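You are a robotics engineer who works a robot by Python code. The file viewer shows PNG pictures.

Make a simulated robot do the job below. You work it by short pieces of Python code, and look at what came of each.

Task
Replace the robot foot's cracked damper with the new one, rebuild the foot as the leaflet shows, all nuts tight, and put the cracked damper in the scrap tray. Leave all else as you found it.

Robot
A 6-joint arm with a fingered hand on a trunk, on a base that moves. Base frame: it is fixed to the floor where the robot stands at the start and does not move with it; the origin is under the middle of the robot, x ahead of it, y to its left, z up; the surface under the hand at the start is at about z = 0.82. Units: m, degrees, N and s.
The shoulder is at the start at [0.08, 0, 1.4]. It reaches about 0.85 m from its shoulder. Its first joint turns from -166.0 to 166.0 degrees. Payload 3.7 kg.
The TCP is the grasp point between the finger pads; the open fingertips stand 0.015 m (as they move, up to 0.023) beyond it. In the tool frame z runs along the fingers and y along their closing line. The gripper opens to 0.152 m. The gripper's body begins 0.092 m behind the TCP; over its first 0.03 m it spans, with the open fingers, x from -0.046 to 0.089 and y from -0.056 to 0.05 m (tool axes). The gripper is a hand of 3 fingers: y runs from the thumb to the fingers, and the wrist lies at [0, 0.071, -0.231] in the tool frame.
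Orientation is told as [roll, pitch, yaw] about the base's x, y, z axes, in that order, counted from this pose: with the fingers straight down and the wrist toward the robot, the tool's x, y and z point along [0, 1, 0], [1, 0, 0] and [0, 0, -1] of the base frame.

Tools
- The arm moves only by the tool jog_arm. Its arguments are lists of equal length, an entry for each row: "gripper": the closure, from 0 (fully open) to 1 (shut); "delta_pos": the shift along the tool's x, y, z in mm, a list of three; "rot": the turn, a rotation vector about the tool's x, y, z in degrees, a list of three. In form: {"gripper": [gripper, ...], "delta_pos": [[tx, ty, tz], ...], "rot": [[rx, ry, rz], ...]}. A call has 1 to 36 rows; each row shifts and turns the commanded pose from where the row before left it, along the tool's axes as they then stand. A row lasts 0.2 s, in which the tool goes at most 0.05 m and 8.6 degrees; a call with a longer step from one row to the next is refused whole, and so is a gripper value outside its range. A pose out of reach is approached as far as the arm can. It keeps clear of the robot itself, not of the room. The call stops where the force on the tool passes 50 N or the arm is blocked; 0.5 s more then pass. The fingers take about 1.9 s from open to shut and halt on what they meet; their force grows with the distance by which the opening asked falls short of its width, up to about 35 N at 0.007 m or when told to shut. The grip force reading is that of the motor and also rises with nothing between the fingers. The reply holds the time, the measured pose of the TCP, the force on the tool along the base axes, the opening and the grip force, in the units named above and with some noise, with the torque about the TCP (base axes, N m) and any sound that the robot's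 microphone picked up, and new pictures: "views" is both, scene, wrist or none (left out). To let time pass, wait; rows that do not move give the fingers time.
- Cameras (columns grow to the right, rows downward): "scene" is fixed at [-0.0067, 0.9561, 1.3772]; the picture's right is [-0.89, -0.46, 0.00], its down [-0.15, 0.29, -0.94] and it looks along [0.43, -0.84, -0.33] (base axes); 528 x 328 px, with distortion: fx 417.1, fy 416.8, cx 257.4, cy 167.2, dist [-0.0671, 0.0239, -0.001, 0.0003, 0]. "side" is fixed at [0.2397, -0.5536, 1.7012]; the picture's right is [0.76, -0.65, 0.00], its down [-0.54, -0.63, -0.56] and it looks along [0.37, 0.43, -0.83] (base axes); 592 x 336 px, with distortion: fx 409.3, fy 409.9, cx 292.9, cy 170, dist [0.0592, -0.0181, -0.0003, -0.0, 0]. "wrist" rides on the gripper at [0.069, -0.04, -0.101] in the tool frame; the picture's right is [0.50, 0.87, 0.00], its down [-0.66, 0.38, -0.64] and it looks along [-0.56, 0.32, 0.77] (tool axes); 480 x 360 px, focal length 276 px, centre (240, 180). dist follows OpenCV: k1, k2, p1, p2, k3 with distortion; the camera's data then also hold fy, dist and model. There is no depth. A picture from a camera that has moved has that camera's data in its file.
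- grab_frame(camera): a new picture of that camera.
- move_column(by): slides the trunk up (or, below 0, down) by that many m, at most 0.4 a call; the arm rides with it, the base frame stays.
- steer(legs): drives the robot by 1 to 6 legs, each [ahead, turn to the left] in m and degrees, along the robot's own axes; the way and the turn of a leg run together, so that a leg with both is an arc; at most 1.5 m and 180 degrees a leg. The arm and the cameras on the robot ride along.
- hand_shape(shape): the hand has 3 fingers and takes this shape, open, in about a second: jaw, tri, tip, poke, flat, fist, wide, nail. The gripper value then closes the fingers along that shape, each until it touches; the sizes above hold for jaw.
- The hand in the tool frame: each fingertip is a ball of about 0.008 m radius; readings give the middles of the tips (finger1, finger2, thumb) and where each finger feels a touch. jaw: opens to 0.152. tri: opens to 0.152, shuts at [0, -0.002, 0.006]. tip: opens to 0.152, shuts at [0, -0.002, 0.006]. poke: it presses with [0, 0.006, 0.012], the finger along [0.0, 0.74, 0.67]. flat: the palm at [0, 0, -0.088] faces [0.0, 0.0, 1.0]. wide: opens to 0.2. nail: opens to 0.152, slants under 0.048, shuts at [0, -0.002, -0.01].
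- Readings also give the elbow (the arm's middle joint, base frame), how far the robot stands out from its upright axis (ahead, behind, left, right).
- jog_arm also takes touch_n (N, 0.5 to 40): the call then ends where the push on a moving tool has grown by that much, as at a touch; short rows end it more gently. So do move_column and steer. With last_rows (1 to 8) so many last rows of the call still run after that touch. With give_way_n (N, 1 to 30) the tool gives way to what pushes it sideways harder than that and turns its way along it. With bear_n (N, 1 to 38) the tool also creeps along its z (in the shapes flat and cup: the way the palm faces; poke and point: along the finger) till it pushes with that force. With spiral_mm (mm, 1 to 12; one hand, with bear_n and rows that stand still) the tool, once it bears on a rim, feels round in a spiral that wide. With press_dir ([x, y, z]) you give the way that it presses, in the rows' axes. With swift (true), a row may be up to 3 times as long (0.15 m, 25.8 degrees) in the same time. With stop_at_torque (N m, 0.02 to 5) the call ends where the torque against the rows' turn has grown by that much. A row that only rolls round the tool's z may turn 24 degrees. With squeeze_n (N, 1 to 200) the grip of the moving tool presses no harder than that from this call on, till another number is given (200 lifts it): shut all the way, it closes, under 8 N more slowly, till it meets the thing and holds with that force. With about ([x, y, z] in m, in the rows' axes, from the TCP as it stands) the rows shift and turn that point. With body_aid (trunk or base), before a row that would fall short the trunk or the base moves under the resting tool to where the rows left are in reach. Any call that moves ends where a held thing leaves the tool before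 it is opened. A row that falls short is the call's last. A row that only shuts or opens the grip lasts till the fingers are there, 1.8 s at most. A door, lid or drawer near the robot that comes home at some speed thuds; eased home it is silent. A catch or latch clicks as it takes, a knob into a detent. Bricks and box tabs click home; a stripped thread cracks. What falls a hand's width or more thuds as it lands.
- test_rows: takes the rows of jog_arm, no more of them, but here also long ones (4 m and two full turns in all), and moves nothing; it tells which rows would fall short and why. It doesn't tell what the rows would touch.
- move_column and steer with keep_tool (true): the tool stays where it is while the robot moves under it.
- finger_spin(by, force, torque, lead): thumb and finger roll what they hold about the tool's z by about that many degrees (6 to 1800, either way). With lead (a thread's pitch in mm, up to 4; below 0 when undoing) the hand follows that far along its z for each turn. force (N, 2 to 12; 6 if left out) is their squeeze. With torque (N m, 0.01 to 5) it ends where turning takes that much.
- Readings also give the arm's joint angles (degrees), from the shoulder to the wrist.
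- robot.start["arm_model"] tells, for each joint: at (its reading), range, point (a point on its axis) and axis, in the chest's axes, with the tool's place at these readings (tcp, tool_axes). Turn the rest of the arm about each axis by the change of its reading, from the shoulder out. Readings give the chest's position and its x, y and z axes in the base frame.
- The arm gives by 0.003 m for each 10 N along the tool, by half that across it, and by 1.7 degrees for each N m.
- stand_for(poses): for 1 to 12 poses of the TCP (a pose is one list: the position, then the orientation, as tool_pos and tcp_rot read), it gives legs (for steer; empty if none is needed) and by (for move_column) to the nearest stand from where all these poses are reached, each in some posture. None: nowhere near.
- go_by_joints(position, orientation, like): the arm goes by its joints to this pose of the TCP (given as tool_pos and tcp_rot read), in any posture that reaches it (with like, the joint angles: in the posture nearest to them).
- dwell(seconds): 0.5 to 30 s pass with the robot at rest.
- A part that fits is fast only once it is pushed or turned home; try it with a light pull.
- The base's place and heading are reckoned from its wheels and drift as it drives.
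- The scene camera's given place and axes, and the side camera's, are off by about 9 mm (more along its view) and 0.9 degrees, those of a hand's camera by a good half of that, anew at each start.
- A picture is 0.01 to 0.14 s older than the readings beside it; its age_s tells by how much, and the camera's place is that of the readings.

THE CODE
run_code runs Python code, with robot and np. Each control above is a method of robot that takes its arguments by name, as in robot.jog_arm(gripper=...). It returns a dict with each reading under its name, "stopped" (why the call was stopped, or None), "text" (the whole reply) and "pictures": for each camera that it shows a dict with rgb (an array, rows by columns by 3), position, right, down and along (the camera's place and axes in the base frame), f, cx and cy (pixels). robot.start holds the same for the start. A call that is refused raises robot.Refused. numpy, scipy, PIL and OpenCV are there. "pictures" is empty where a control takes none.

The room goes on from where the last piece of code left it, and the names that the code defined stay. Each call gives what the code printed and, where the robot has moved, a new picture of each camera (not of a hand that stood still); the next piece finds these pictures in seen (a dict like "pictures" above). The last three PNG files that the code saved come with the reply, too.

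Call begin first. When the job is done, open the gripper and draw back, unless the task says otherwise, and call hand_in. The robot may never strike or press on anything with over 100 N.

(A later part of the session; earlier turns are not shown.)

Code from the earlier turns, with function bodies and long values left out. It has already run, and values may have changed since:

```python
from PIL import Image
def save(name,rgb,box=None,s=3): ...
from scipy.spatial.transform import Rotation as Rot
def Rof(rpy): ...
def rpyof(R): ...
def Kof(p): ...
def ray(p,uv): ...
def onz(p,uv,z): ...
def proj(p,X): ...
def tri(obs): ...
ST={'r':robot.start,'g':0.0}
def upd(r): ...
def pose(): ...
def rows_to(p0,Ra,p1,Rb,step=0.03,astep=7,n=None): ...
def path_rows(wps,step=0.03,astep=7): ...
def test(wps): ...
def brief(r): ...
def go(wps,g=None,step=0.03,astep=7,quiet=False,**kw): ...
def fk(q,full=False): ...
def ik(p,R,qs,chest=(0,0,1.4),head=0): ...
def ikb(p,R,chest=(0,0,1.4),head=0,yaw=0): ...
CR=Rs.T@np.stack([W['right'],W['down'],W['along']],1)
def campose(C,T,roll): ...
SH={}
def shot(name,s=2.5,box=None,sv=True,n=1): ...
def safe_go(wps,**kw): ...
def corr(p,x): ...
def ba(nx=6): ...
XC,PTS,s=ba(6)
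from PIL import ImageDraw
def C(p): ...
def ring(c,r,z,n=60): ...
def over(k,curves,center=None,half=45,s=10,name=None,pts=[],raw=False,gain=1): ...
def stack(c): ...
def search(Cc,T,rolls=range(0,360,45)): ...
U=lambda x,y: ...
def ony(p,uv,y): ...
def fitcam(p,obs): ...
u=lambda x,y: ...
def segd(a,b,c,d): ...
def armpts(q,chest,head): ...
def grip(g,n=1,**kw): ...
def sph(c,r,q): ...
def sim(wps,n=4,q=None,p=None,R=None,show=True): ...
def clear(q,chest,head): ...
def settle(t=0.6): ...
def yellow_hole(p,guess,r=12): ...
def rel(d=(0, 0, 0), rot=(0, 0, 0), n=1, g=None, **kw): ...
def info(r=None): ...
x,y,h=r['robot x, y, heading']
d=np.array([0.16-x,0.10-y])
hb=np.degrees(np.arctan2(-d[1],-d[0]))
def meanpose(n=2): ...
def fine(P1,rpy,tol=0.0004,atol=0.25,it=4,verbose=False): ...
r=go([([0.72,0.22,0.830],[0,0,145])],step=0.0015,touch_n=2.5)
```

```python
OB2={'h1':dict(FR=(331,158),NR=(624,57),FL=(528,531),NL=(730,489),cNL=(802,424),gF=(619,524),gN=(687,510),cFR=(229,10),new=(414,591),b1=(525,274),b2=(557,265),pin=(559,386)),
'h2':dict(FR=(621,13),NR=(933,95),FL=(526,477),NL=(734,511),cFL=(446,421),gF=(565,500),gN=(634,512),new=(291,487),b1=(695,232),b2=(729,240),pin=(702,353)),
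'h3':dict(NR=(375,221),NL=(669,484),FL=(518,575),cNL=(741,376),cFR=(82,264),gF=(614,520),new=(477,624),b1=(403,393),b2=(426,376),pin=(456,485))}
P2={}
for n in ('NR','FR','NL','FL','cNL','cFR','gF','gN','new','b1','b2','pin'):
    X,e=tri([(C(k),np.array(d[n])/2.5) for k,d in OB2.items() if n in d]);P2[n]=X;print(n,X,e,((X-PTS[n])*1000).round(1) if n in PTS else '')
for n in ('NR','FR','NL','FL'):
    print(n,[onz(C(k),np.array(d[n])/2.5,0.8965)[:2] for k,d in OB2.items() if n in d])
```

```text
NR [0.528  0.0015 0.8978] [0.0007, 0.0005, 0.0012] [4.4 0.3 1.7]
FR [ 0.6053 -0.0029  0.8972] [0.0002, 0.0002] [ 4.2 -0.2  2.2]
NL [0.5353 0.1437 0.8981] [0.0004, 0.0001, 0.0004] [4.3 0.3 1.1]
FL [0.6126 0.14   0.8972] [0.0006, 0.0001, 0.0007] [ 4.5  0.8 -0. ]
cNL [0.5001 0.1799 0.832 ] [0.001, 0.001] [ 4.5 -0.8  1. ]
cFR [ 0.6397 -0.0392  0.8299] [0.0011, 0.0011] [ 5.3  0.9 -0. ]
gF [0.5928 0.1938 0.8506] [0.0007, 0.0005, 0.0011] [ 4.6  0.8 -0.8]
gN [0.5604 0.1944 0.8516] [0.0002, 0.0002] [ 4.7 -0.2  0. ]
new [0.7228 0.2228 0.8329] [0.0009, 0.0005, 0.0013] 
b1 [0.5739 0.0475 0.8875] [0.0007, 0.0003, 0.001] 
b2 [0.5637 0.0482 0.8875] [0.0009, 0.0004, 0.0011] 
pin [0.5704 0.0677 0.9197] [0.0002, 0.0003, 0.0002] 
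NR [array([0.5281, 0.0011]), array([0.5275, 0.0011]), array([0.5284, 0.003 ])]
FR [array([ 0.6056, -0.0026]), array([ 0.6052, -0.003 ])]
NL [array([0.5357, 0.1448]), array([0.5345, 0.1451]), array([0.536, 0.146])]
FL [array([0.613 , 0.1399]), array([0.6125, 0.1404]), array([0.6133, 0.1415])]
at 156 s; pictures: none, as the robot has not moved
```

```python
def toolcam(p):
    q=C(p);p=SH[p] if isinstance(p,str) else p
    o=dict(q);o['position']=p['tR'].T@(q['position']-p['tp'])
    for k in ('right','down','along'):o[k]=p['tR'].T@q[k]
    return o
def onplane(q,uv,n,d):
    o,v=ray(q,uv);return o+v*(d-o@n)/(v@n)
er=np.array([np.cos(np.pi/6),np.sin(np.pi/6),0]);en=np.array([np.sin(np.pi/6),-np.cos(np.pi/6),0])
for k,uvs in (('g0',[(641,285),(787,369)]),('n3',[(697,264),(852,360)])):
    for uv in uvs:
        X=onplane(toolcam(k),np.array(uv)/2,en,0.011);print(k,round(X@er,4),round(X[2],4))
ax=np.array([np.cos(np.radians(-3.05)),np.sin(np.radians(-3.05)),0]);ay=np.array([-ax[1],ax[0],0])
FC=np.mean([P2[n] for n in ('NR','FR','NL','FL')],0);print(FC)
def F(x,y,z): return np.r_[FC[:2],0]+x*ax+y*ay+[0,0,z]
def seg(*ps): return np.vstack([np.linspace(a,b,15) for a,b in zip(ps[:-1],ps[1:])])
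def lug(x):
    t=np.linspace(0,np.pi,12);return np.vstack([seg(F(x,0.016,0.8875),F(x,0.011,0.92)),[F(x,0.011*np.cos(a),0.92+0.011*np.sin(a)) for a in t],seg(F(x,-0.011,0.92),F(x,-0.016,0.8875))])
cur=[lug(-0.019),lug(-0.012),lug(0.012),lug(0.019),ring(FC,0.027,0.8875),ring(FC,0.027,0.875)]
over('h3',cur,F(0,0,0.9),50,10,'a.png');over('h1',cur,F(0,0,0.9),50,10,'b.png');
for n,yaws in (('NR',(60,80,95,150)),('NL',(60,145,160)),('FR',(115,)),('FL',(120,))):
    for yaw in yaws:
        print(n,yaw,[ik([*P2[n][:2],z],Rof([0,0,yaw]),[0,20,0,80,-30,-70,-120],ST['r']['chest position'],-0.5) for z in (0.86,0.9,0.95)])
```

```text
g0 0.0406 -0.0094
g0 0.0539 -0.0425
n3 0.0502 -0.0148
n3 0.06 -0.0475
[0.5703 0.0706 0.8976]
NR 60 [(array([   6.,    4.,    0.,   94.,  -39., -111.,  -77.]), 0.0), (array([   7.,    4.,    0.,  103.,  -41., -115.,  -84.]), 8.1), (array([   8.,    1.,    0.,  115.,  -43., -115.,  -91.]), 31.0)]
NR 80 [(array([   5.,    0.,    0.,   99.,  -41., -100.,  -93.]), 0.0), (array([   5.,    1.,    0.,  107.,  -42., -106.,  -99.]), 0.0), (array([   5.,    3.,    0.,  115.,  -45., -114., -107.]), 0.0)]
NR 95 [(array([   6.,   -3.,    0.,  102.,  -39.,  -90., -105.]), 0.0), (array([   6.,   -2.,    0.,  110.,  -39.,  -97., -110.]), 0.0), (array([   6.,    0.,    0.,  119.,  -41., -105., -117.]), 0.0)]
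NR 150 [(array([  16.,  -11.,    0.,  110.,  -10.,  -61., -164.]), 0.0), (array([  16.,  -10.,    0.,  118.,   -9.,  -69., -166.]), 0.0), (array([  16.,   -7.,    0.,  127.,   -9.,  -81., -168.]), 0.0)]
NL 60 [(array([ -16.,    3.,    0.,   93.,  -30., -115.,  -56.]), 29.8), (array([ -15.,   -1.,    0.,  105.,  -32., -115.,  -61.]), 50.2), (array([ -14.,   -4.,    0.,  118.,  -33., -115.,  -67.]), 73.2)]
NL 145 [(array([ -20.,   -8.,    0.,  108.,  -32.,  -76., -125.]), 0.0), (array([ -20.,   -7.,    0.,  116.,  -32.,  -83., -129.]), 0.0), (array([ -20.,   -5.,    0.,  125.,  -31.,  -93., -135.]), 0.0)]
NL 160 [(array([ -17.,  -10.,    0.,  110.,  -24.,  -67., -141.]), 0.0), (array([ -17.,  -10.,    0.,  118.,  -23.,  -75., -145.]), 0.0), (array([ -17.,   -7.,    0.,  127.,  -22.,  -86., -149.]), 0.0)]
FR 115 [(array([   6.,    6.,    0.,   91.,  -34.,  -77., -120.]), 0.0), (array([   6.,    7.,    0.,   99.,  -33.,  -84., -125.]), 0.0), (array([   6.,    9.,    0.,  108.,  -33.,  -93., -131.]), 0.0)]
FL 120 [(array([ -17.,    9.,    0.,   88.,  -39.,  -87., -105.]), 0.0), (array([ -17.,    9.,    0.,   96.,  -39.,  -94., -110.]), 0.0), (array([ -17.,   11.,    0.,  105.,  -40., -102., -117.]), 0.0)]
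at 156 s; pictures: a.png, b.png
```

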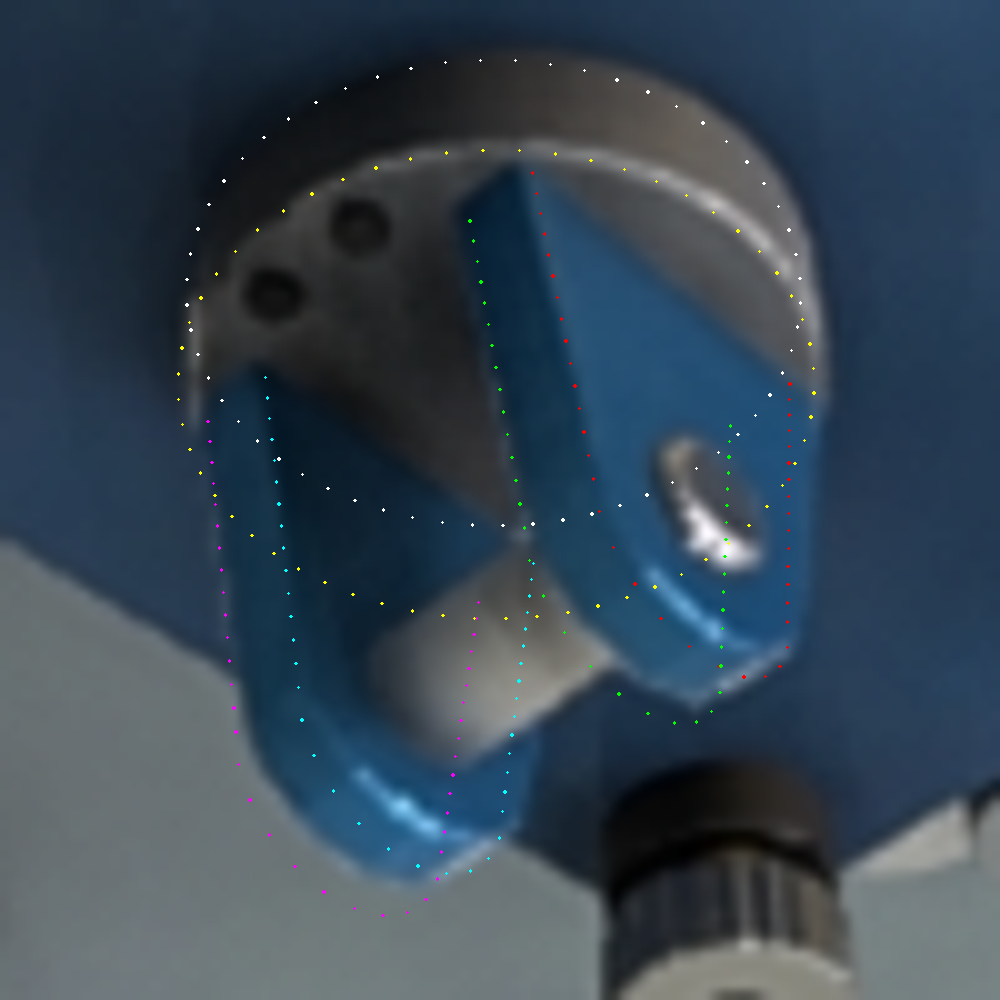

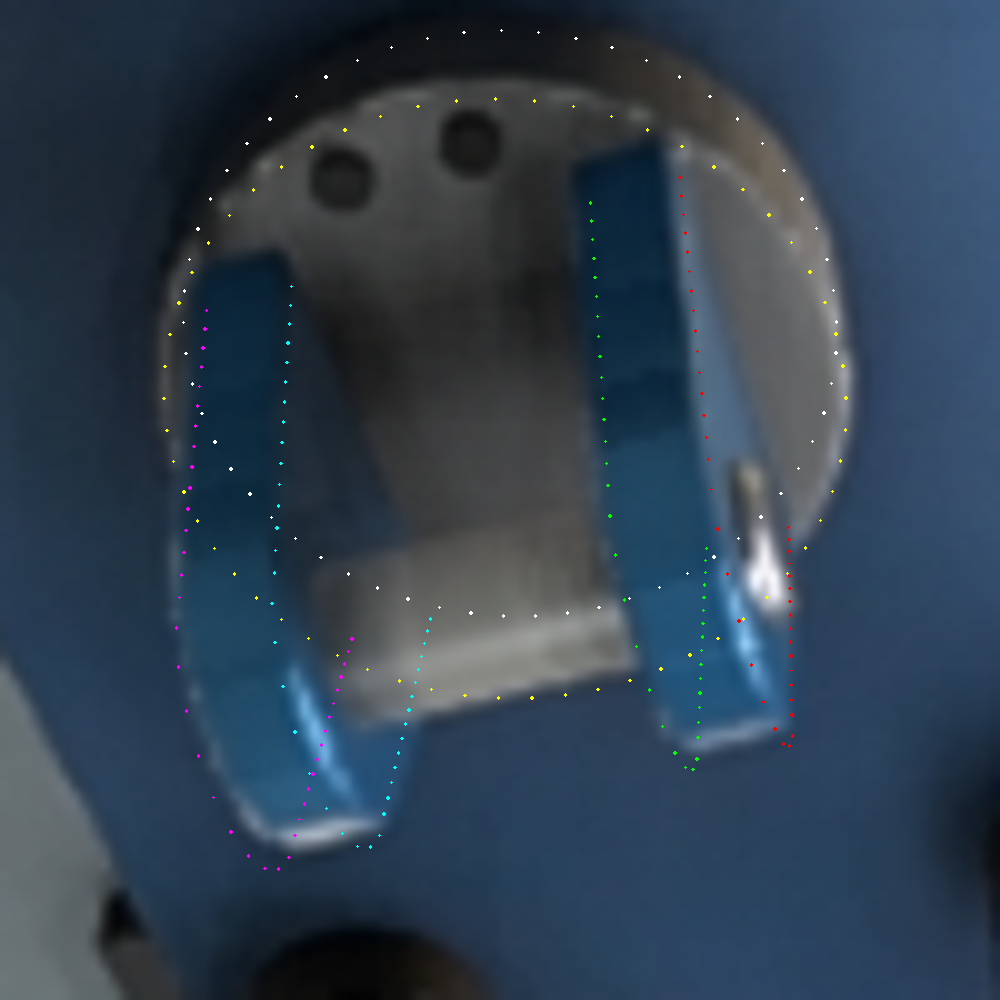

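```python
YAW={'FL':120,'FR':115,'NL':150,'NR':92}
STUD={n:P2[n][:2].copy() for n in YAW}
def at(n,z): return np.r_[STUD[n],z]
safe_go([([0.56,0.10,0.98],[0,0,120]),(at('FL',0.97),[0,0,120])],g=0.72)
safe_go([(at('FL',0.925),[0,0,120])],step=0.01);settle()
shot('FL0',sv=False,n=3)
over('FL0',[ring(STUD['FL'],0.0135,0.898),ring(STUD['FL'],0.0135,0.885),ring(STUD['FL'],0.0045,0.898),ring(STUD['FL'],0.0135,0.874)],at('FL',0.89),50,10,'a.png');info()
```

```text
pos [0.611, 0.1387, 0.971] rot [-0.1, 0.2, 120.2] F [0.5, 0.9, -0.6] T [0.01, 0.04, -0.01] w 0.0429 gf 0.0 stop None
pos [0.6126, 0.1417, 0.9232] rot [-0.1, 0.1, 120.2] F [-0.6, 0.3, 0.3] T [0.0, 0.03, 0.01] w 0.0418 gf 0.0 stop None
pos [0.6128, 0.1417, 0.9236] rot [-0.2, 0.2, 120.2] F [0.1, 0.2, -0.1] T [0.02, 0.01, 0.02] w 0.0418 gf 0.1 stop None
  tips [[0.025, 0.0153, 0.0056], [-0.0261, 0.0149, 0.0062], [0.0005, -0.0302, 0.0057]] touch None {}
at 159 s; pictures: scene, wrist, side, a.png
```

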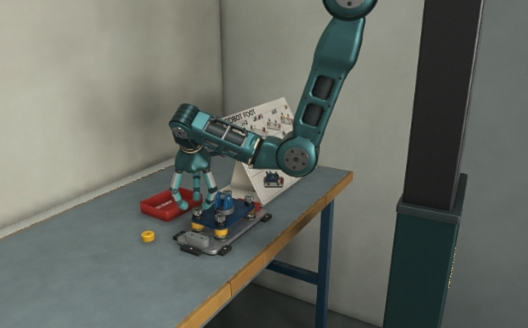

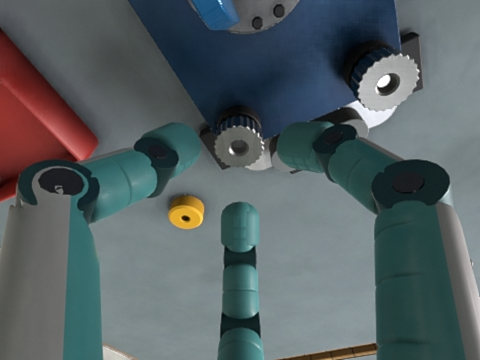

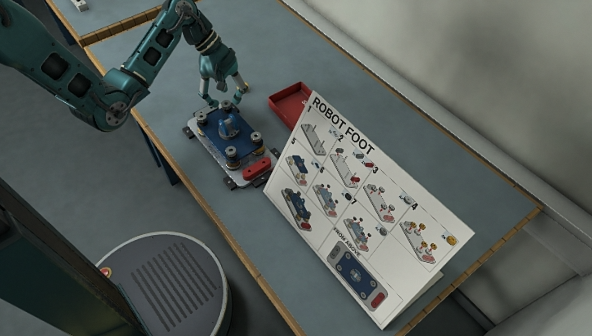

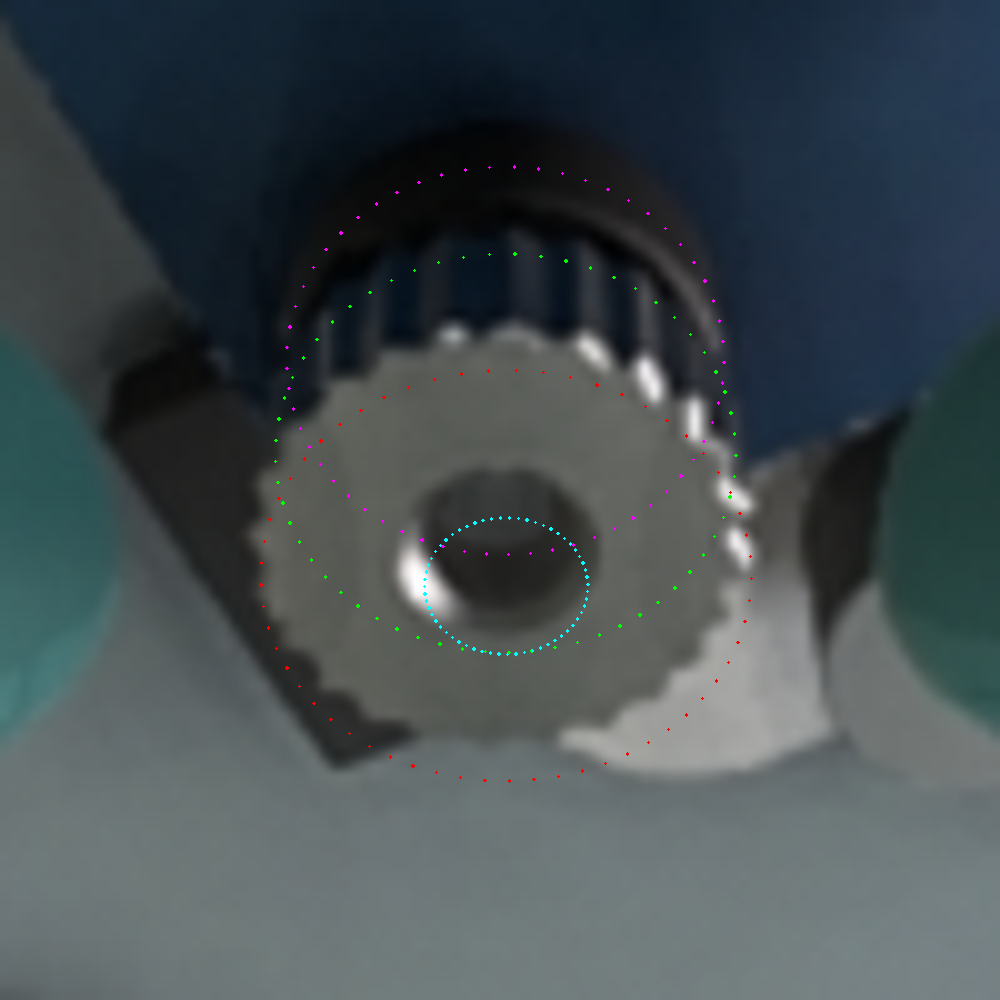

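```python
grip(0.97,2);info()
r=go([(at('FL',0.905),[0,0,120])],step=0.001,touch_n=2.5);info()
p,R=pose()
print([p+R@np.array(t) for t in r.get('touch',[]) if t is not None and not isinstance(t,str)])
```

```text
pos [0.6128, 0.1418, 0.9237] rot [-0.2, 0.2, 120.2] F [0.6, 0.2, 0.3] T [0.02, -0.02, -0.01] w 0.0042 gf 0.1 stop None
  tips [[0.0075, 0.0047, 0.0067], [-0.0076, 0.0046, 0.0056], [0.0007, -0.0104, 0.0069]] touch None {}
pos [0.6123, 0.14, 0.9152] rot [-0.3, -0.1, 120.1] F [0.0, 0.6, 0.8] T [-0.02, 0.03, 0.0] w 0.0049 gf 0.0 stop stopped in row 12: the force on the tool changed by as much as was asked; the commanded pose now lies on the row's line, as far along as the tool got
pos [0.6123, 0.14, 0.9152] rot [-0.3, -0.1, 120.1] F [0.0, 0.6, 0.8] T [-0.02, 0.03, 0.0] w 0.0049 gf 0.0 stop stopped in row 12: the force on the tool changed by as much as was asked; the commanded pose now lies on the row's line, as far along as the tool got
  tips [[0.0095, 0.0045, 0.0055], [-0.009, 0.0056, 0.0063], [-0.0001, -0.0109, 0.0065]] touch [[0.0083, 0.0039, 0.0154], None, None] {}
[array([0.6032, 0.1393, 0.8998])]
at 164 s; pictures: scene, wrist, side
```

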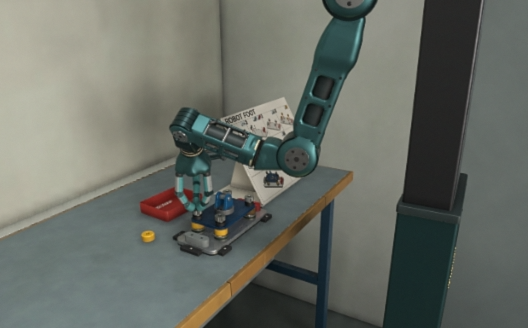

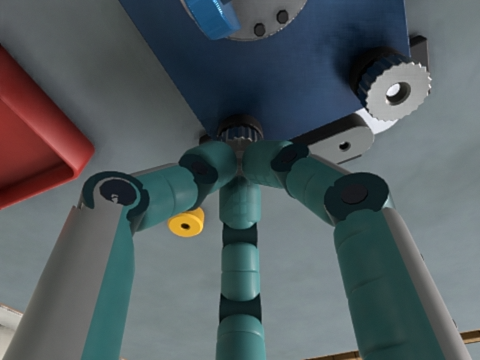

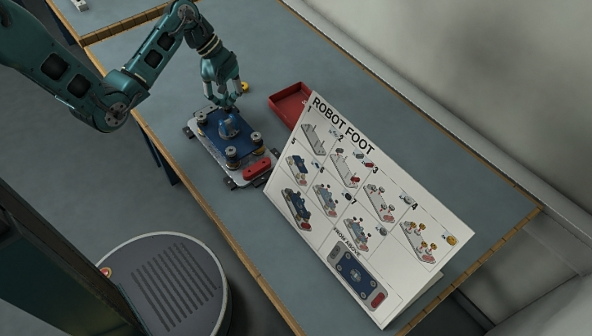

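```python
ZN=0.8995
print(onz(C('FL0'),(proj(C('FL0'),at('FL',0.898))[0]+np.array([0,-3.4])),ZN))
rel((0,0,0.004));grip(0.72,2)
go([(at('FL',0.900),[0,0,120])],step=0.003,touch_n=4)
meanpose();shot('FL1',sv=False,n=3);info()
r=grip(1.0,1,squeeze_n=6);r=grip(1.0,6);info()
def centre(r):
    t=np.array(r['fingertips'])[:,:2]
    A=2*(t[1:]-t[0]);b=(t[1:]**2).sum(1)-(t[0]**2).sum();c=np.linalg.solve(A,b);return c,np.linalg.norm(t[0]-c)
print(centre(r));shot('FL2',sv=False,n=3)
p,R=pose()
over('FL1',[ring(SH['FL1']['tp'],0.0135,ZN),ring(SH['FL1']['tp'],0.0045,ZN)],at('FL',0.895),50,10,'a.png')
over('FL2',[ring(p,0.0135,ZN),ring(p,0.0045,ZN)],at('FL',0.895),50,10,'b.png');
```

```text
[0.611  0.1372 0.8995]
pos [0.6135, 0.1408, 0.8999] rot [0.4, 0.0, 120.0] F [-0.2, 0.4, -0.5] T [0.03, -0.01, 0.0] w 0.0431 gf 0.0 stop None
pos [0.6135, 0.1408, 0.9] rot [0.3, -0.1, 120.0] F [0.7, 0.0, 0.9] T [0.01, -0.02, -0.01] w 0.0431 gf 0.1 stop None
  tips [[0.0246, 0.0145, 0.0061], [-0.0262, 0.0151, 0.0063], [0.0, -0.0302, 0.0059]] touch None {}
pos [0.6135, 0.1408, 0.8996] rot [0.3, -0.1, 120.0] F [-1.1, -0.7, -1.2] T [-0.01, 0.02, 0.02] w 0.0239 gf 6.0 stop None
  tips [[0.0185, 0.0096, 0.0056], [-0.0149, 0.0089, 0.0054], [0.0003, -0.0208, 0.006]] touch [[0.0129, 0.006, 0.0066], [-0.0099, 0.0054, 0.0052], [0.0014, -0.0142, 0.0058]] {}
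(array([ 0.002 , -0.0012]), np.float64(0.01969425118162613))
at 171 s; pictures: scene, wrist, side, a.png, b.png
```

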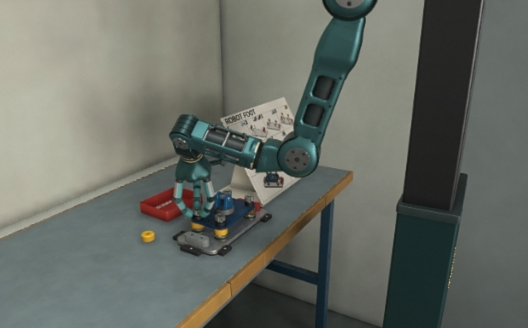

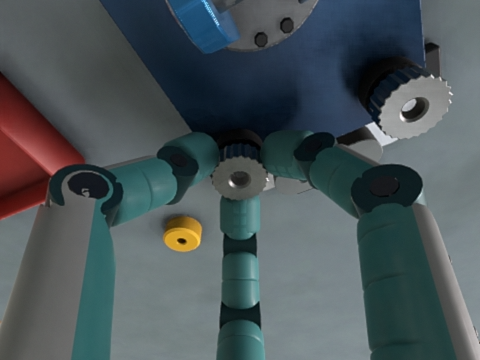

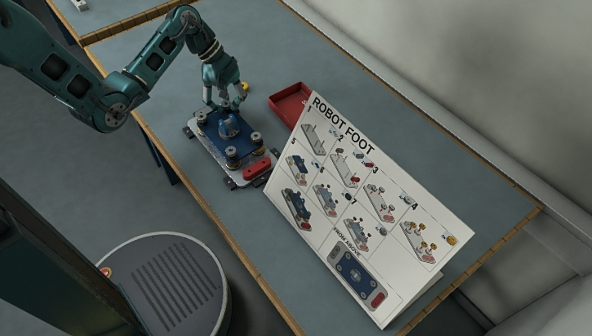

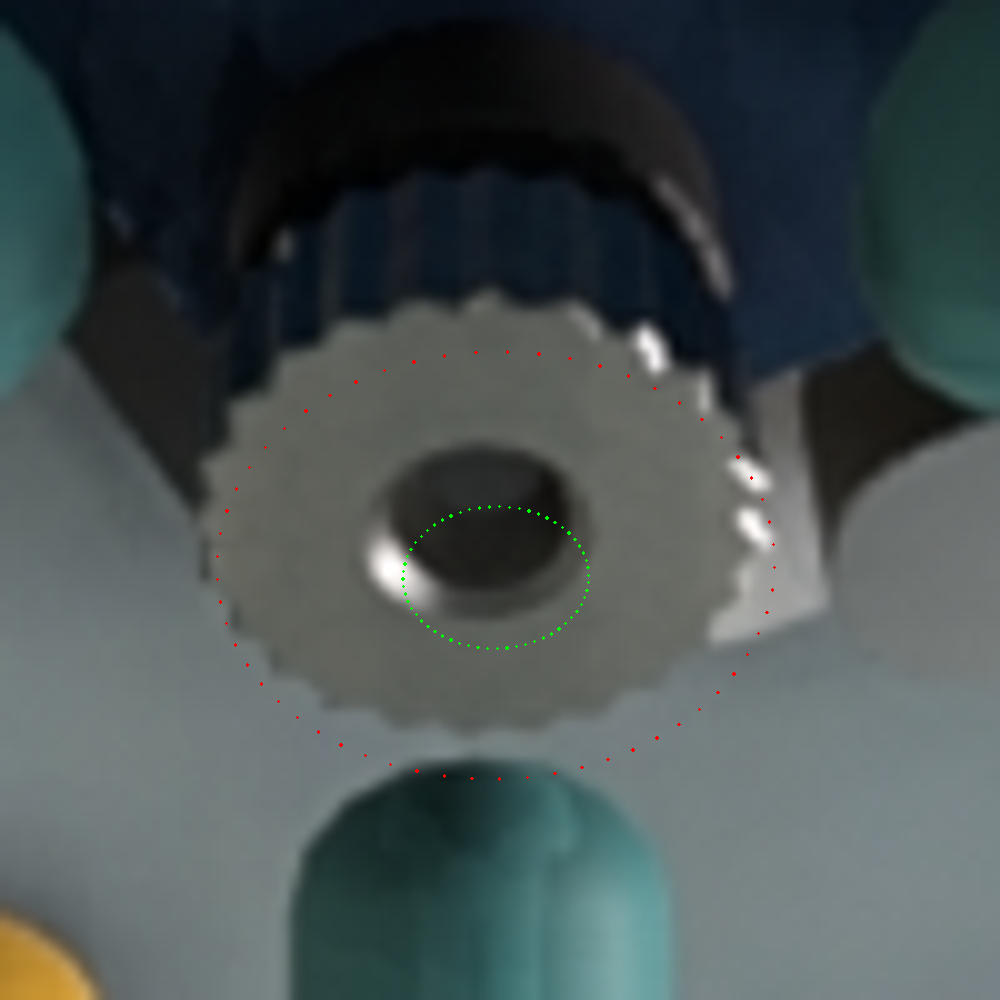

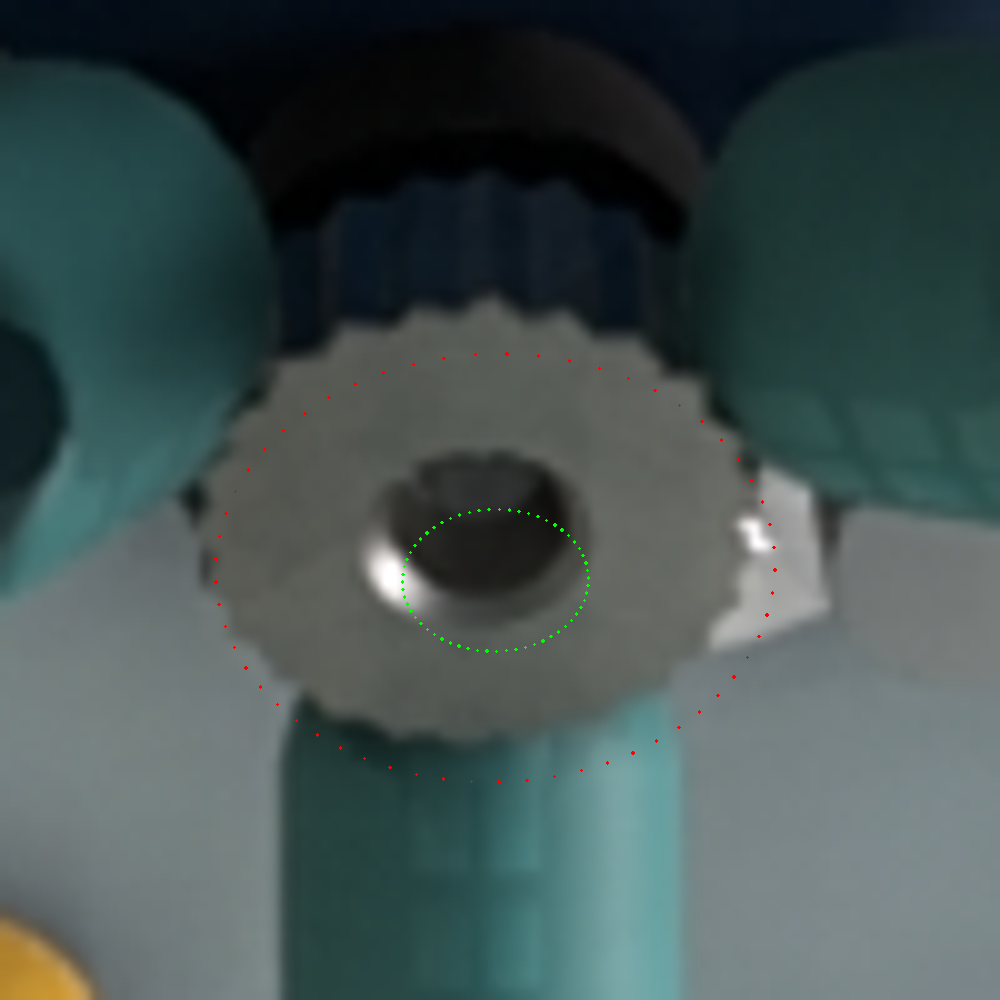

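```python
XC=XC.copy();XC[:3]+=CR.T@np.array([0,0,-0.0015])
from scipy.ndimage import map_coordinates,gaussian_filter
def sample(q,X,sig=0.5):
    uv=proj(q,X.reshape(-1,3))-0.5
    im=q['rgb'].astype(float)
    return np.stack([map_coordinates(gaussian_filter(im[...,c],sig),[uv[:,1],uv[:,0]],order=1,mode='nearest') for c in range(3)],-1).reshape(X.shape[:-1]+(3,))
def rect(p,c,z,half=0.024,res=0.0001,sig=0.5):
    q=C(p);n=int(2*half/res);a=(np.arange(n)+.5)*res-half
    # picture: up = +x, left = +y
    X=np.zeros((n,n,3));X[...,0]=c[0]-a[:,None];X[...,1]=c[1]-a[None,:];X[...,2]=z
    return sample(q,X,sig)
def findc(p,c,z,radii,search=0.004,name=None,half=0.024,arc=None):
    res=0.0001;im=rect(p,c,z,half,res);n=im.shape[0]
    g=np.sqrt(im+4)
    gx=gaussian_filter(g,(3,3,0),order=(0,1,0));gy=gaussian_filter(g,(3,3,0),order=(1,0,0))
    t=np.linspace(0,2*np.pi,90,endpoint=False);best=(-1,0,0)
    def score(cx,cy):
        s=0
        for r in radii:
            xs=np.clip(np.round(cx[...,None]+r/res*np.cos(t)).astype(int),0,n-1);ys=np.clip(np.round(cy[...,None]+r/res*np.sin(t)).astype(int),0,n-1)
            d=np.linalg.norm(gx[ys,xs]*np.cos(t)[:,None]+gy[ys,xs]*np.sin(t)[:,None],axis=-1)
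            s=s+np.sqrt(d).mean(-1)*(r/0.01)**.5
        return s
    k=int(search/res);cy,cx=np.mgrid[-k:k+1,-k:k+1]+(n-1)/2
    s=gaussian_filter(score(cx,cy),1);i=np.unravel_index(s.argmax(),s.shape);px,py=cx[i],cy[i]
    out=np.array([c[0]-((py+.5)*res-half),c[1]-((px+.5)*res-half)])
    I=Image.fromarray((255*(im/255)**0.7).astype(np.uint8));d=ImageDraw.Draw(I)
    for r in radii:
        for a in t[::2]: x,y=px+r/res*np.cos(a),py+r/res*np.sin(a);d.ellipse([x-1,y-1,x+1,y+1],fill='red')
    d.line([n/2-8,n/2,n/2+8,n/2],fill='lime');d.line([n/2,n/2-8,n/2,n/2+8],fill='lime')
    if name:I.save(name)
    return out,I
def row(ims,name):
    W_=Image.new('RGB',(sum(i.width for i in ims),max(i.height for i in ims)));x=0
    for i in ims:W_.paste(i,(x,0));x+=i.width
    W_.save(name)
ims=[]
for k,n in (('FL0','FL'),('FL1','FL'),('FL0','NL')):
    c,I=findc(k,STUD[n],ZN,[0.0132,0.0054]);ims.append(I);print(k,n,c)
row(ims,'a.png')
grip(0.74,1);STUD['FL']=np.array([0.6123,0.1385])
print(fine(at('FL',0.900),[0,0,120],verbose=True))
```

```text
FL0 FL [0.6117 0.1376]
FL1 FL [0.6135 0.1388]
FL0 NL [0.5342 0.142 ]
  err [-1.2 -2.3  0. ] 0.32
  err [ 0.6 -2.   0.5] 0.3
  err [-0.05  1.1  -0.45] 0.33
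  err [-0.25  1.8  -0.1 ] 0.22
[-0.0003  0.0018 -0.0001]
at 178 s; pictures: scene, wrist, side, a.png
```

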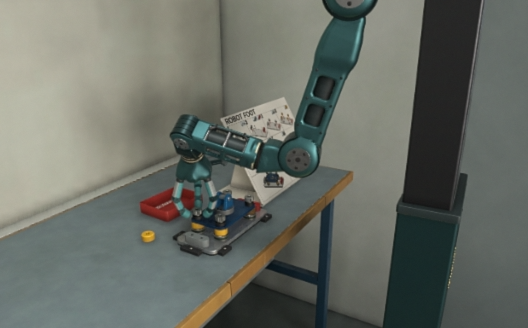

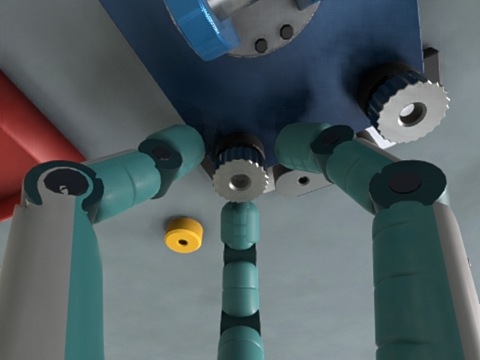

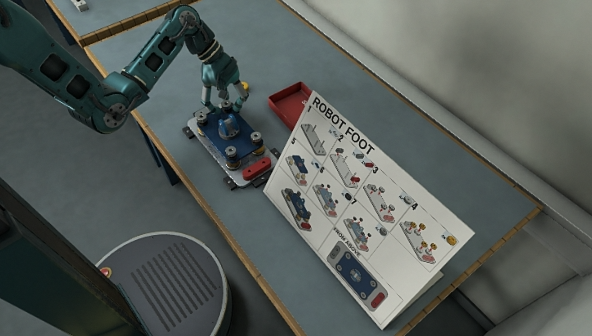

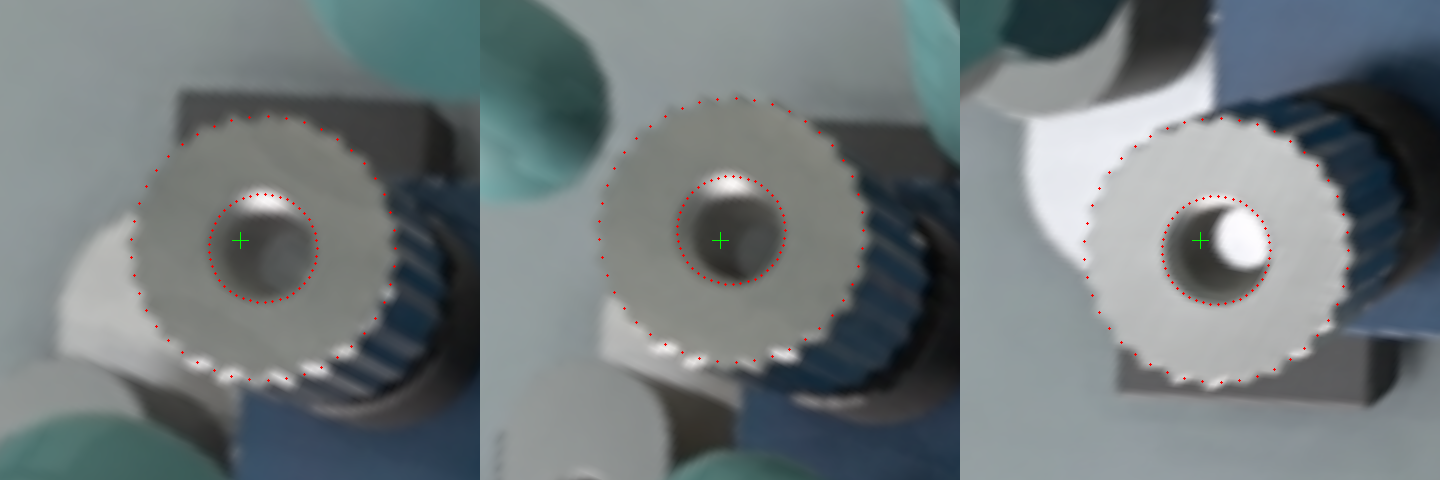

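```python
def look(c,z,radii,n=1,search=0.005,half=0.024):
    p=shot('_',sv=False,n=n);cc,I=findc('_',c,z,radii,search=search,half=half);return cc,I
meanpose();p0,_=pose();print(p0)
cmd=np.zeros(3)
for d in [(0,0,0),(0,0,0),(0,.0005,0),(0,.0005,0),(0,.0005,0),(0,.0005,0),(0,-.0005,0),(0,-.0005,0),(0,-.0005,0),(0,-.0005,0),(0,-.0005,0),(0,-.0005,0),(.001,0,0),(-.001,0,0),(-.001,0,0)]:
    r=rel(d);cmd+=d;a=np.array(r['tool_pos']);p,R=meanpose(2);c,I=look(STUD['FL'],ZN,[0.0132,0.0054])
    print('cmd',(cmd*1000).round(1),'first',((a-p0)*1000).round(1),'meas',((p-p0)*1000).round(1),rpyof(R).round(1),'nut',c.round(4),'rel',((c-p[:2])*1000).round(1))
```

```text
[0.6125 0.1383 0.9002]
cmd [0. 0. 0.] first [0. 0. 0.] meas [0. 0. 0.] [  0.3   0.3 120. ] nut [0.6131 0.1395] rel [0.6 1.2]
cmd [0. 0. 0.] first [0. 0. 0.] meas [0. 0. 0.] [  0.3   0.3 120. ] nut [0.6131 0.1395] rel [0.6 1.2]
cmd [0.  0.5 0. ] first [0. 0. 0.] meas [0. 0. 0.] [  0.3   0.3 120. ] nut [0.6131 0.1395] rel [0.6 1.2]
cmd [0. 1. 0.] first [-1.7  1.7 -1.1] meas [-1.8  1.7 -1.1] [  0.3   0.3 120. ] nut [0.6134 0.1389] rel [ 2.7 -1.1]
cmd [0.  1.5 0. ] first [-1.2  1.6  0.1] meas [-1.1  1.7  0.2] [  0.3   0.5 120. ] nut [0.6111 0.1373] rel [-0.3 -2.7]
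cmd [0. 2. 0.] first [-0.7  2.7  0.4] meas [-0.8  2.7  0.4] [  0.3   0.5 120. ] nut [0.6117 0.137 ] rel [-0. -4.]
cmd [0.  1.5 0. ] first [-0.8  2.7  0.4] meas [-0.8  2.7  0.4] [  0.3   0.5 120. ] nut [0.6118 0.137 ] rel [ 0.1 -4. ]
cmd [0. 1. 0.] first [-1.   1.  -0.7] meas [-2.8  1.3 -1.4] [  0.3   0.5 120. ] nut [0.6117 0.1388] rel [ 1.9 -0.8]
cmd [0.  0.5 0. ] first [-2.8  1.3 -1.5] meas [-2.8  1.3 -1.5] [  0.3   0.5 120. ] nut [0.6117 0.1388] rel [ 1.9 -0.8]
cmd [0. 0. 0.] first [-1.8  0.9 -0.4] meas [-1.8  0.9 -0.3] [  0.3   0.5 120. ] nut [0.6129 0.1391] rel [ 2.1 -0.1]
cmd [ 0.  -0.5  0. ] first [-1.8  0.9 -0.4] meas [-1.8  0.9 -0.4] [  0.3   0.5 120. ] nut [0.6129 0.1391] rel [ 2.2 -0.1]
cmd [ 0. -1.  0.] first [ 0.5 -1.8 -0.8] meas [ 0.5 -1.8 -0.8] [  0.3   0.5 120. ] nut [0.6125 0.1383] rel [-0.5  1.8]
cmd [ 1. -1.  0.] first [ 0.5 -1.8 -0.8] meas [ 0.5 -1.8 -0.8] [  0.3   0.5 120. ] nut [0.6124 0.1383] rel [-0.6  1.8]
cmd [ 0. -1.  0.] first [ 0.5 -1.8 -0.8] meas [ 0.5 -1.8 -0.8] [  0.3   0.5 120. ] nut [0.6125 0.1383] rel [-0.5  1.8]
cmd [-1. -1.  0.] first [-1.9  0.4 -0.5] meas [-1.9  0.4 -0.6] [  0.3   0.5 120. ] nut [0.6114 0.1379] rel [ 0.8 -0.8]
at 200 s; pictures: scene, wrist, side
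```

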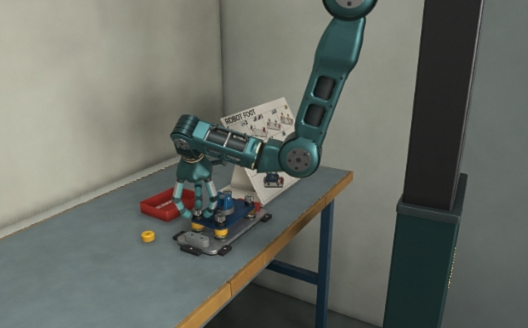

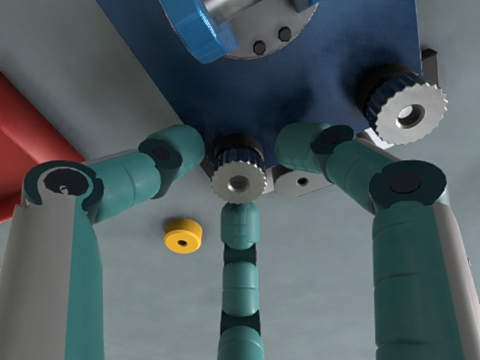

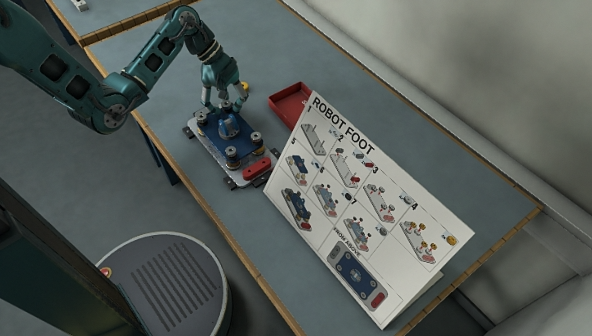

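```python
CMD={'p':p0+np.array([-0.001,-0.001,0])+np.array([-0.0006,0.0005,-0.0004]),'R':Rof([0.3,0.4,120])}
def mpose():
    r=ST['r']; return np.array(r['tool_pos']),Rof(r['tcp_rot'])
def blend(k,kr=None):
    p,R=mpose();kr=k if kr is None else kr
    CMD['p']=CMD['p']+k*(p-CMD['p'])
    CMD['R']=CMD['R']@Rot.from_rotvec(kr*Rot.from_matrix(CMD['R'].T@R).as_rotvec()).as_matrix()
def path_rows(wps,step=0.03,astep=7):
    p,R=CMD['p'].copy(),CMD['R'].copy();dp=[];ro=[]
    for q,rp in wps:
        Rb=R if rp is None else (rp if np.shape(rp)==(3,3) else Rof(rp))
        a,b=rows_to(p,R,q,Rb,step,astep);dp+=a;ro+=b;p=np.array(q,float);R=Rb
    return dp,ro
def jog(dp,ro,g=None,**kw):
    g=[ST['g']]*len(dp) if g is None else g
    pa=CMD['p'].copy()
    r=upd(robot.jog_arm(gripper=g,delta_pos=dp,rot=ro,**kw))
    for a,b in zip(dp,ro):
        CMD['p']=CMD['p']+CMD['R']@np.array(a)/1000;CMD['R']=CMD['R']@Rot.from_rotvec(b,degrees=True).as_matrix()
    p,R=mpose();d=CMD['p']-pa
    if any(k in kw for k in ('spiral_mm','give_way_n')): blend(1,0.5)
    elif 'bear_n' in kw: CMD['p'][2]=p[2];blend(0.2)
    elif r['stopped']:
        if np.linalg.norm(d)>1e-5:
            u=d/np.linalg.norm(d);CMD['p']=CMD['p']+u*((p-CMD['p'])@u)
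        if np.linalg.norm(p-CMD['p'])>0.004 or np.abs(ro).sum()>1: blend(1)
        else: blend(0.2)
    elif np.linalg.norm(d)>0.002:
        blend(0.25 if np.linalg.norm(p-CMD['p'])<0.005 else 1)
    return r
def go(wps,g=None,step=0.03,astep=7,quiet=False,**kw):
    if g is not None: ST['g']=g
    dp,ro=path_rows(wps,step,astep)
    for i in range(0,len(dp),36):
        r=jog(dp[i:i+36],ro[i:i+36],**kw)
        if r['stopped']: break
    if not quiet or r['stopped']: brief(r)
    return r
def rel(d=(0,0,0),n=1,g=None,**kw):
    if g is not None: ST['g']=g
    return jog([(CMD['R'].T@np.array(d)*1000/n).tolist()]*n,[[0,0,0]]*n,**kw)
def spin(**kw):
    r=upd(robot.finger_spin(**kw));p,R=mpose();CMD['p'][2]=p[2];blend(0.3)
    print('\n'.join(l for l in r['text'].split('\n') if not l.startswith(('chest','trunk','robot x','stands','elbow','shape'))))
    return r
STUD['FL']=np.array([0.6124,0.1385])
go([(at('FL',0.900),[0,0,120])],step=0.003)
c,I=look(STUD['FL'],ZN,[0.0132,0.0054]);print(c-mpose()[0][:2]);SH['FL3']=SH['_']
r=spin(by=-360,force=10,lead=-1.5)
```

```text
pos [0.6115, 0.1384, 0.8996] rot [-0.2, -0.1, 119.9] F [-0.7, 0.1, 0.8] T [-0.02, -0.03, -0.01] w 0.0386 gf 0.1 stop None
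[ 0.0016 -0.0019]
time_s: 270.8
tool_pos: [0.6122, 0.1394, 0.8989]
tcp_rot: [0.2, -0.6, 160.0]
force: [0.2, -1.0, -0.1]
mean force: [0.04, 0.05, -0.13]
ft_torque: [-0.01, 0.02, 0.0]
width: 0.0315
grasp_force: 0.0
fingertips: [[0.0218, 0.0117, 0.0064], [-0.0206, 0.0117, 0.0064], [-0.0006, -0.0238, 0.0058]]
joint angles: [-11.6, 3.0, 0.0, 104.7, -20.1, -73.7, -149.2]
fingers rolled: -321.0
strokes: 8
at 271 s; pictures: scene, wrist, side
```

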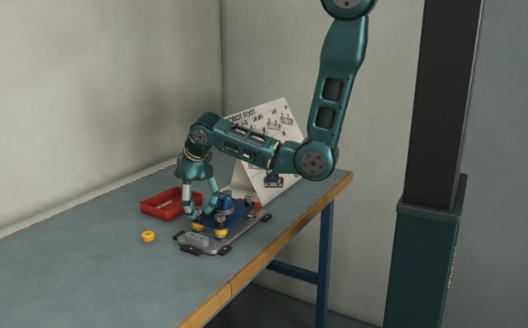

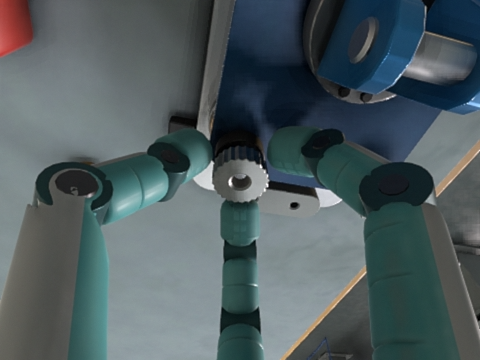

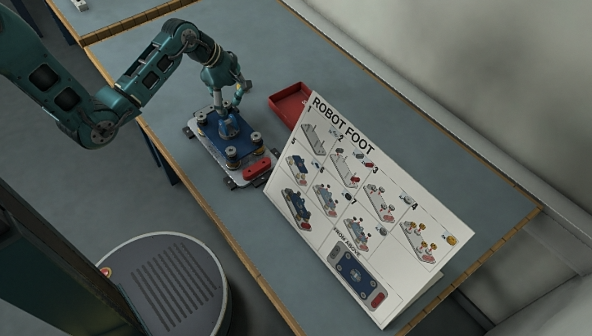

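```python
print(r['text'][-300:]); print([k for k in r])
CMD['R']=Rof([0.1,-0.2,160])
go([(at('FL',0.900),[0,0,120])],step=0.003);settle()
shot('FL4',sv=False,n=3)
a,_=over('FL3',[ring(STUD['FL'],0.0132,ZN)],(240,170),45,7);b,_=over('FL4',[ring(STUD['FL'],0.0132,ZN)],(240,170),45,7,gain=1)
row([a,b],'a.png')
a,_=over('FL3',[],(240,170),45,7,gain=2);b,_=over('FL4',[],(240,170),45,7,gain=2)
row([a,b],'b.png')
```

```text
 [0.2919, 0.1127, 1.087]
trunk travel left (down, up): [-0.784, 0.056]
robot x, y, heading: [0.1611, 0.1044, -0.5]
stands out: [0.519, 0.268, 0.304, 0.304]
chest position: [0.1605, 0.103, 1.4244]
chest axes: [[1.0, -0.0081, 0.0], [0.0081, 1.0, 0.0], [0.0, 0.0, 1.0]]
fingers rolled: -321.0
strokes: 8
['stopped', 'text', 'time_s', 'tool_pos', 'tcp_rot', 'force', 'mean force', 'ft_torque', 'width', 'grasp_force', 'shape', 'fingertips', 'joint angles', 'elbow', 'trunk travel left (down, up)', 'robot x, y, heading', 'stands out', 'chest position', 'chest axes', 'fingers rolled', 'strokes', 'pictures']
pos [0.6121, 0.1388, 0.9025] rot [0.1, -0.1, 120.1] F [0.4, -0.2, 0.2] T [-0.01, 0.0, 0.0] w 0.0391 gf 0.2 stop None
at 273 s; pictures: scene, wrist, side, a.png, b.png
```

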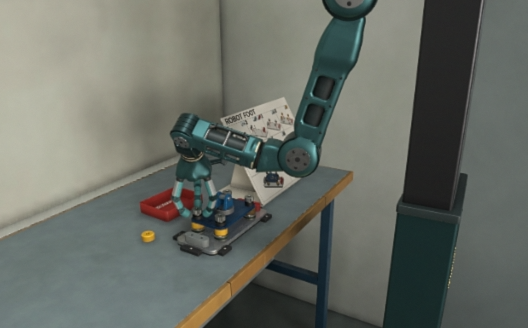

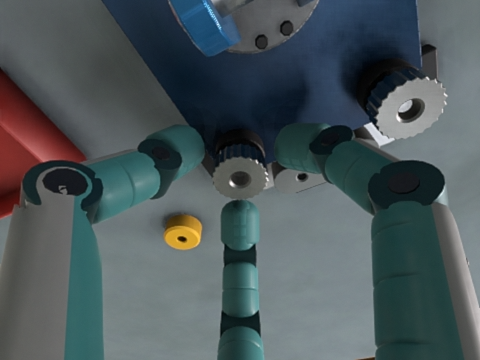

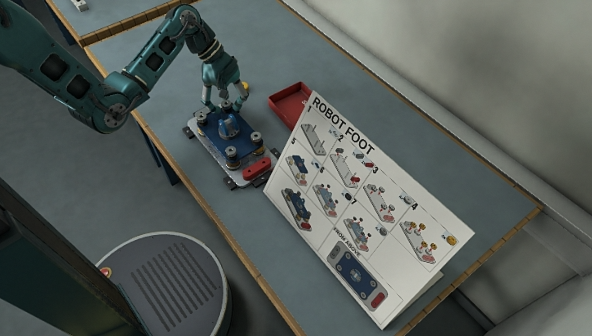

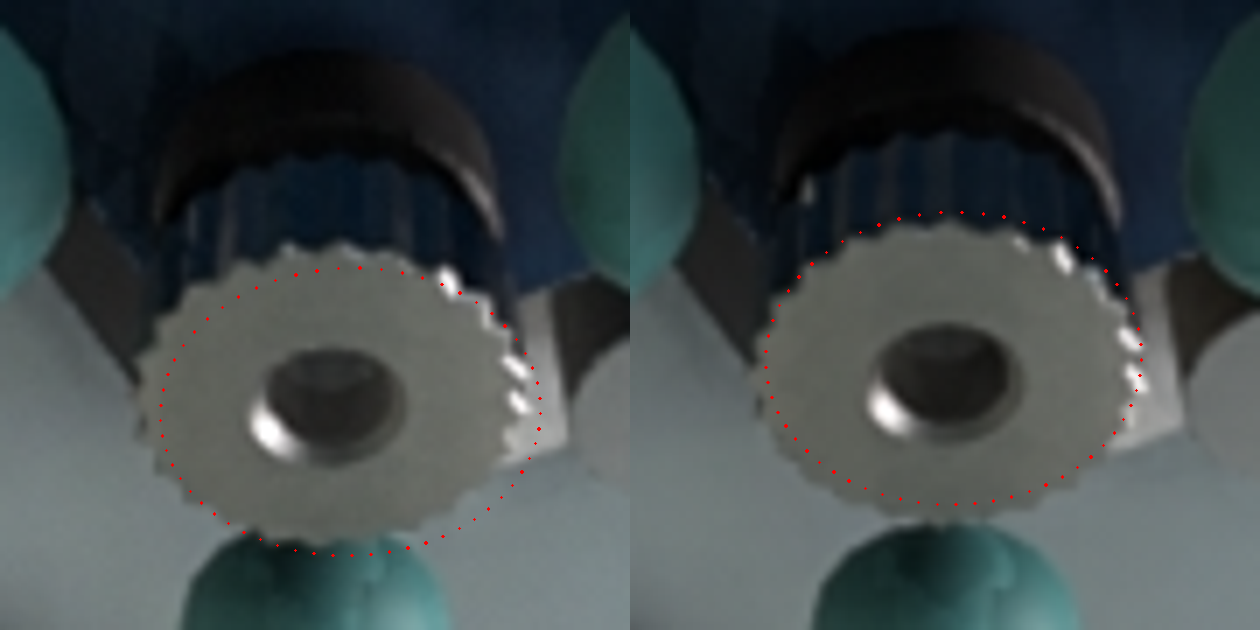

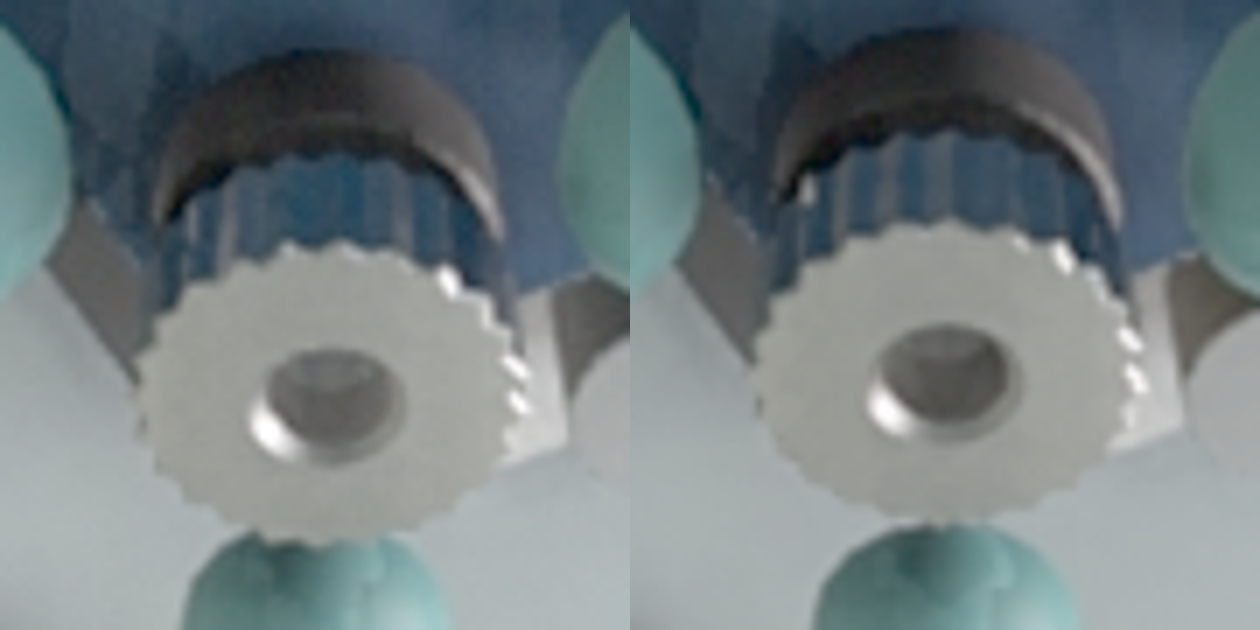

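```python
go([(at('FL',0.8995),[0,0,110])],step=0.003)
r=grip(1.0,1,squeeze_n=25);r=grip(1.0,5);info();print(centre(r))
ims=[]
def snap(half=40,s=5,gain=1.6,c=(240,175)):
    shot('_',sv=False,n=2);return over('_',[],c,half,s,gain=gain)[0]
ims.append(snap())
for i in range(5):
    r=jog([[0,0,0]]*5,[[0,0,-2.5]]*2+[[0,0,0]]*3);brief(r);ims.append(snap())
row(ims[:3],'a.png');row(ims[3:],'b.png')
```

```text
pos [0.6117, 0.1389, 0.9016] rot [0.1, -0.2, 109.7] F [-0.1, -0.2, -0.4] T [-0.01, -0.02, 0.01] w 0.0391 gf 0.0 stop None
pos [0.6117, 0.1389, 0.9014] rot [0.2, -0.2, 109.8] F [-0.6, -0.9, -0.1] T [-0.04, 0.0, -0.04] w 0.0217 gf 17.7 stop None
  tips [[0.0161, 0.009, 0.0063], [-0.0165, 0.0093, 0.0046], [0.0003, -0.0182, 0.0061]] touch [[0.0125, 0.0065, 0.0062], [-0.0104, 0.0073, 0.0053], [-0.0012, -0.013, 0.0065]] {}
(array([-0.0003,  0.0003]), np.float64(0.018535691872627522))
pos [0.6117, 0.1389, 0.9015] rot [0.4, -0.2, 114.8] F [-0.4, -0.1, 0.3] T [-0.01, 0.02, -0.04] w 0.0217 gf 17.4 stop None
pos [0.6117, 0.1389, 0.9019] rot [0.7, -0.4, 120.1] F [-1.4, -0.6, 0.2] T [0.02, 0.04, -0.01] w 0.0212 gf 17.5 stop None
pos [0.6117, 0.1389, 0.902] rot [0.4, -0.4, 124.8] F [0.1, 0.7, 0.9] T [-0.03, 0.05, -0.04] w 0.0208 gf 17.4 stop None
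pos [0.6117, 0.1389, 0.9021] rot [0.4, -0.1, 129.9] F [-1.3, -1.1, -0.7] T [-0.02, 0.05, -0.03] w 0.0208 gf 17.0 stop None
pos [0.6117, 0.1389, 0.9021] rot [0.5, -0.3, 135.1] F [-1.7, -0.1, -0.1] T [-0.03, 0.05, -0.03] w 0.0209 gf 17.8 stop None
at 285 s; pictures: scene, wrist, side, a.png, b.png
```

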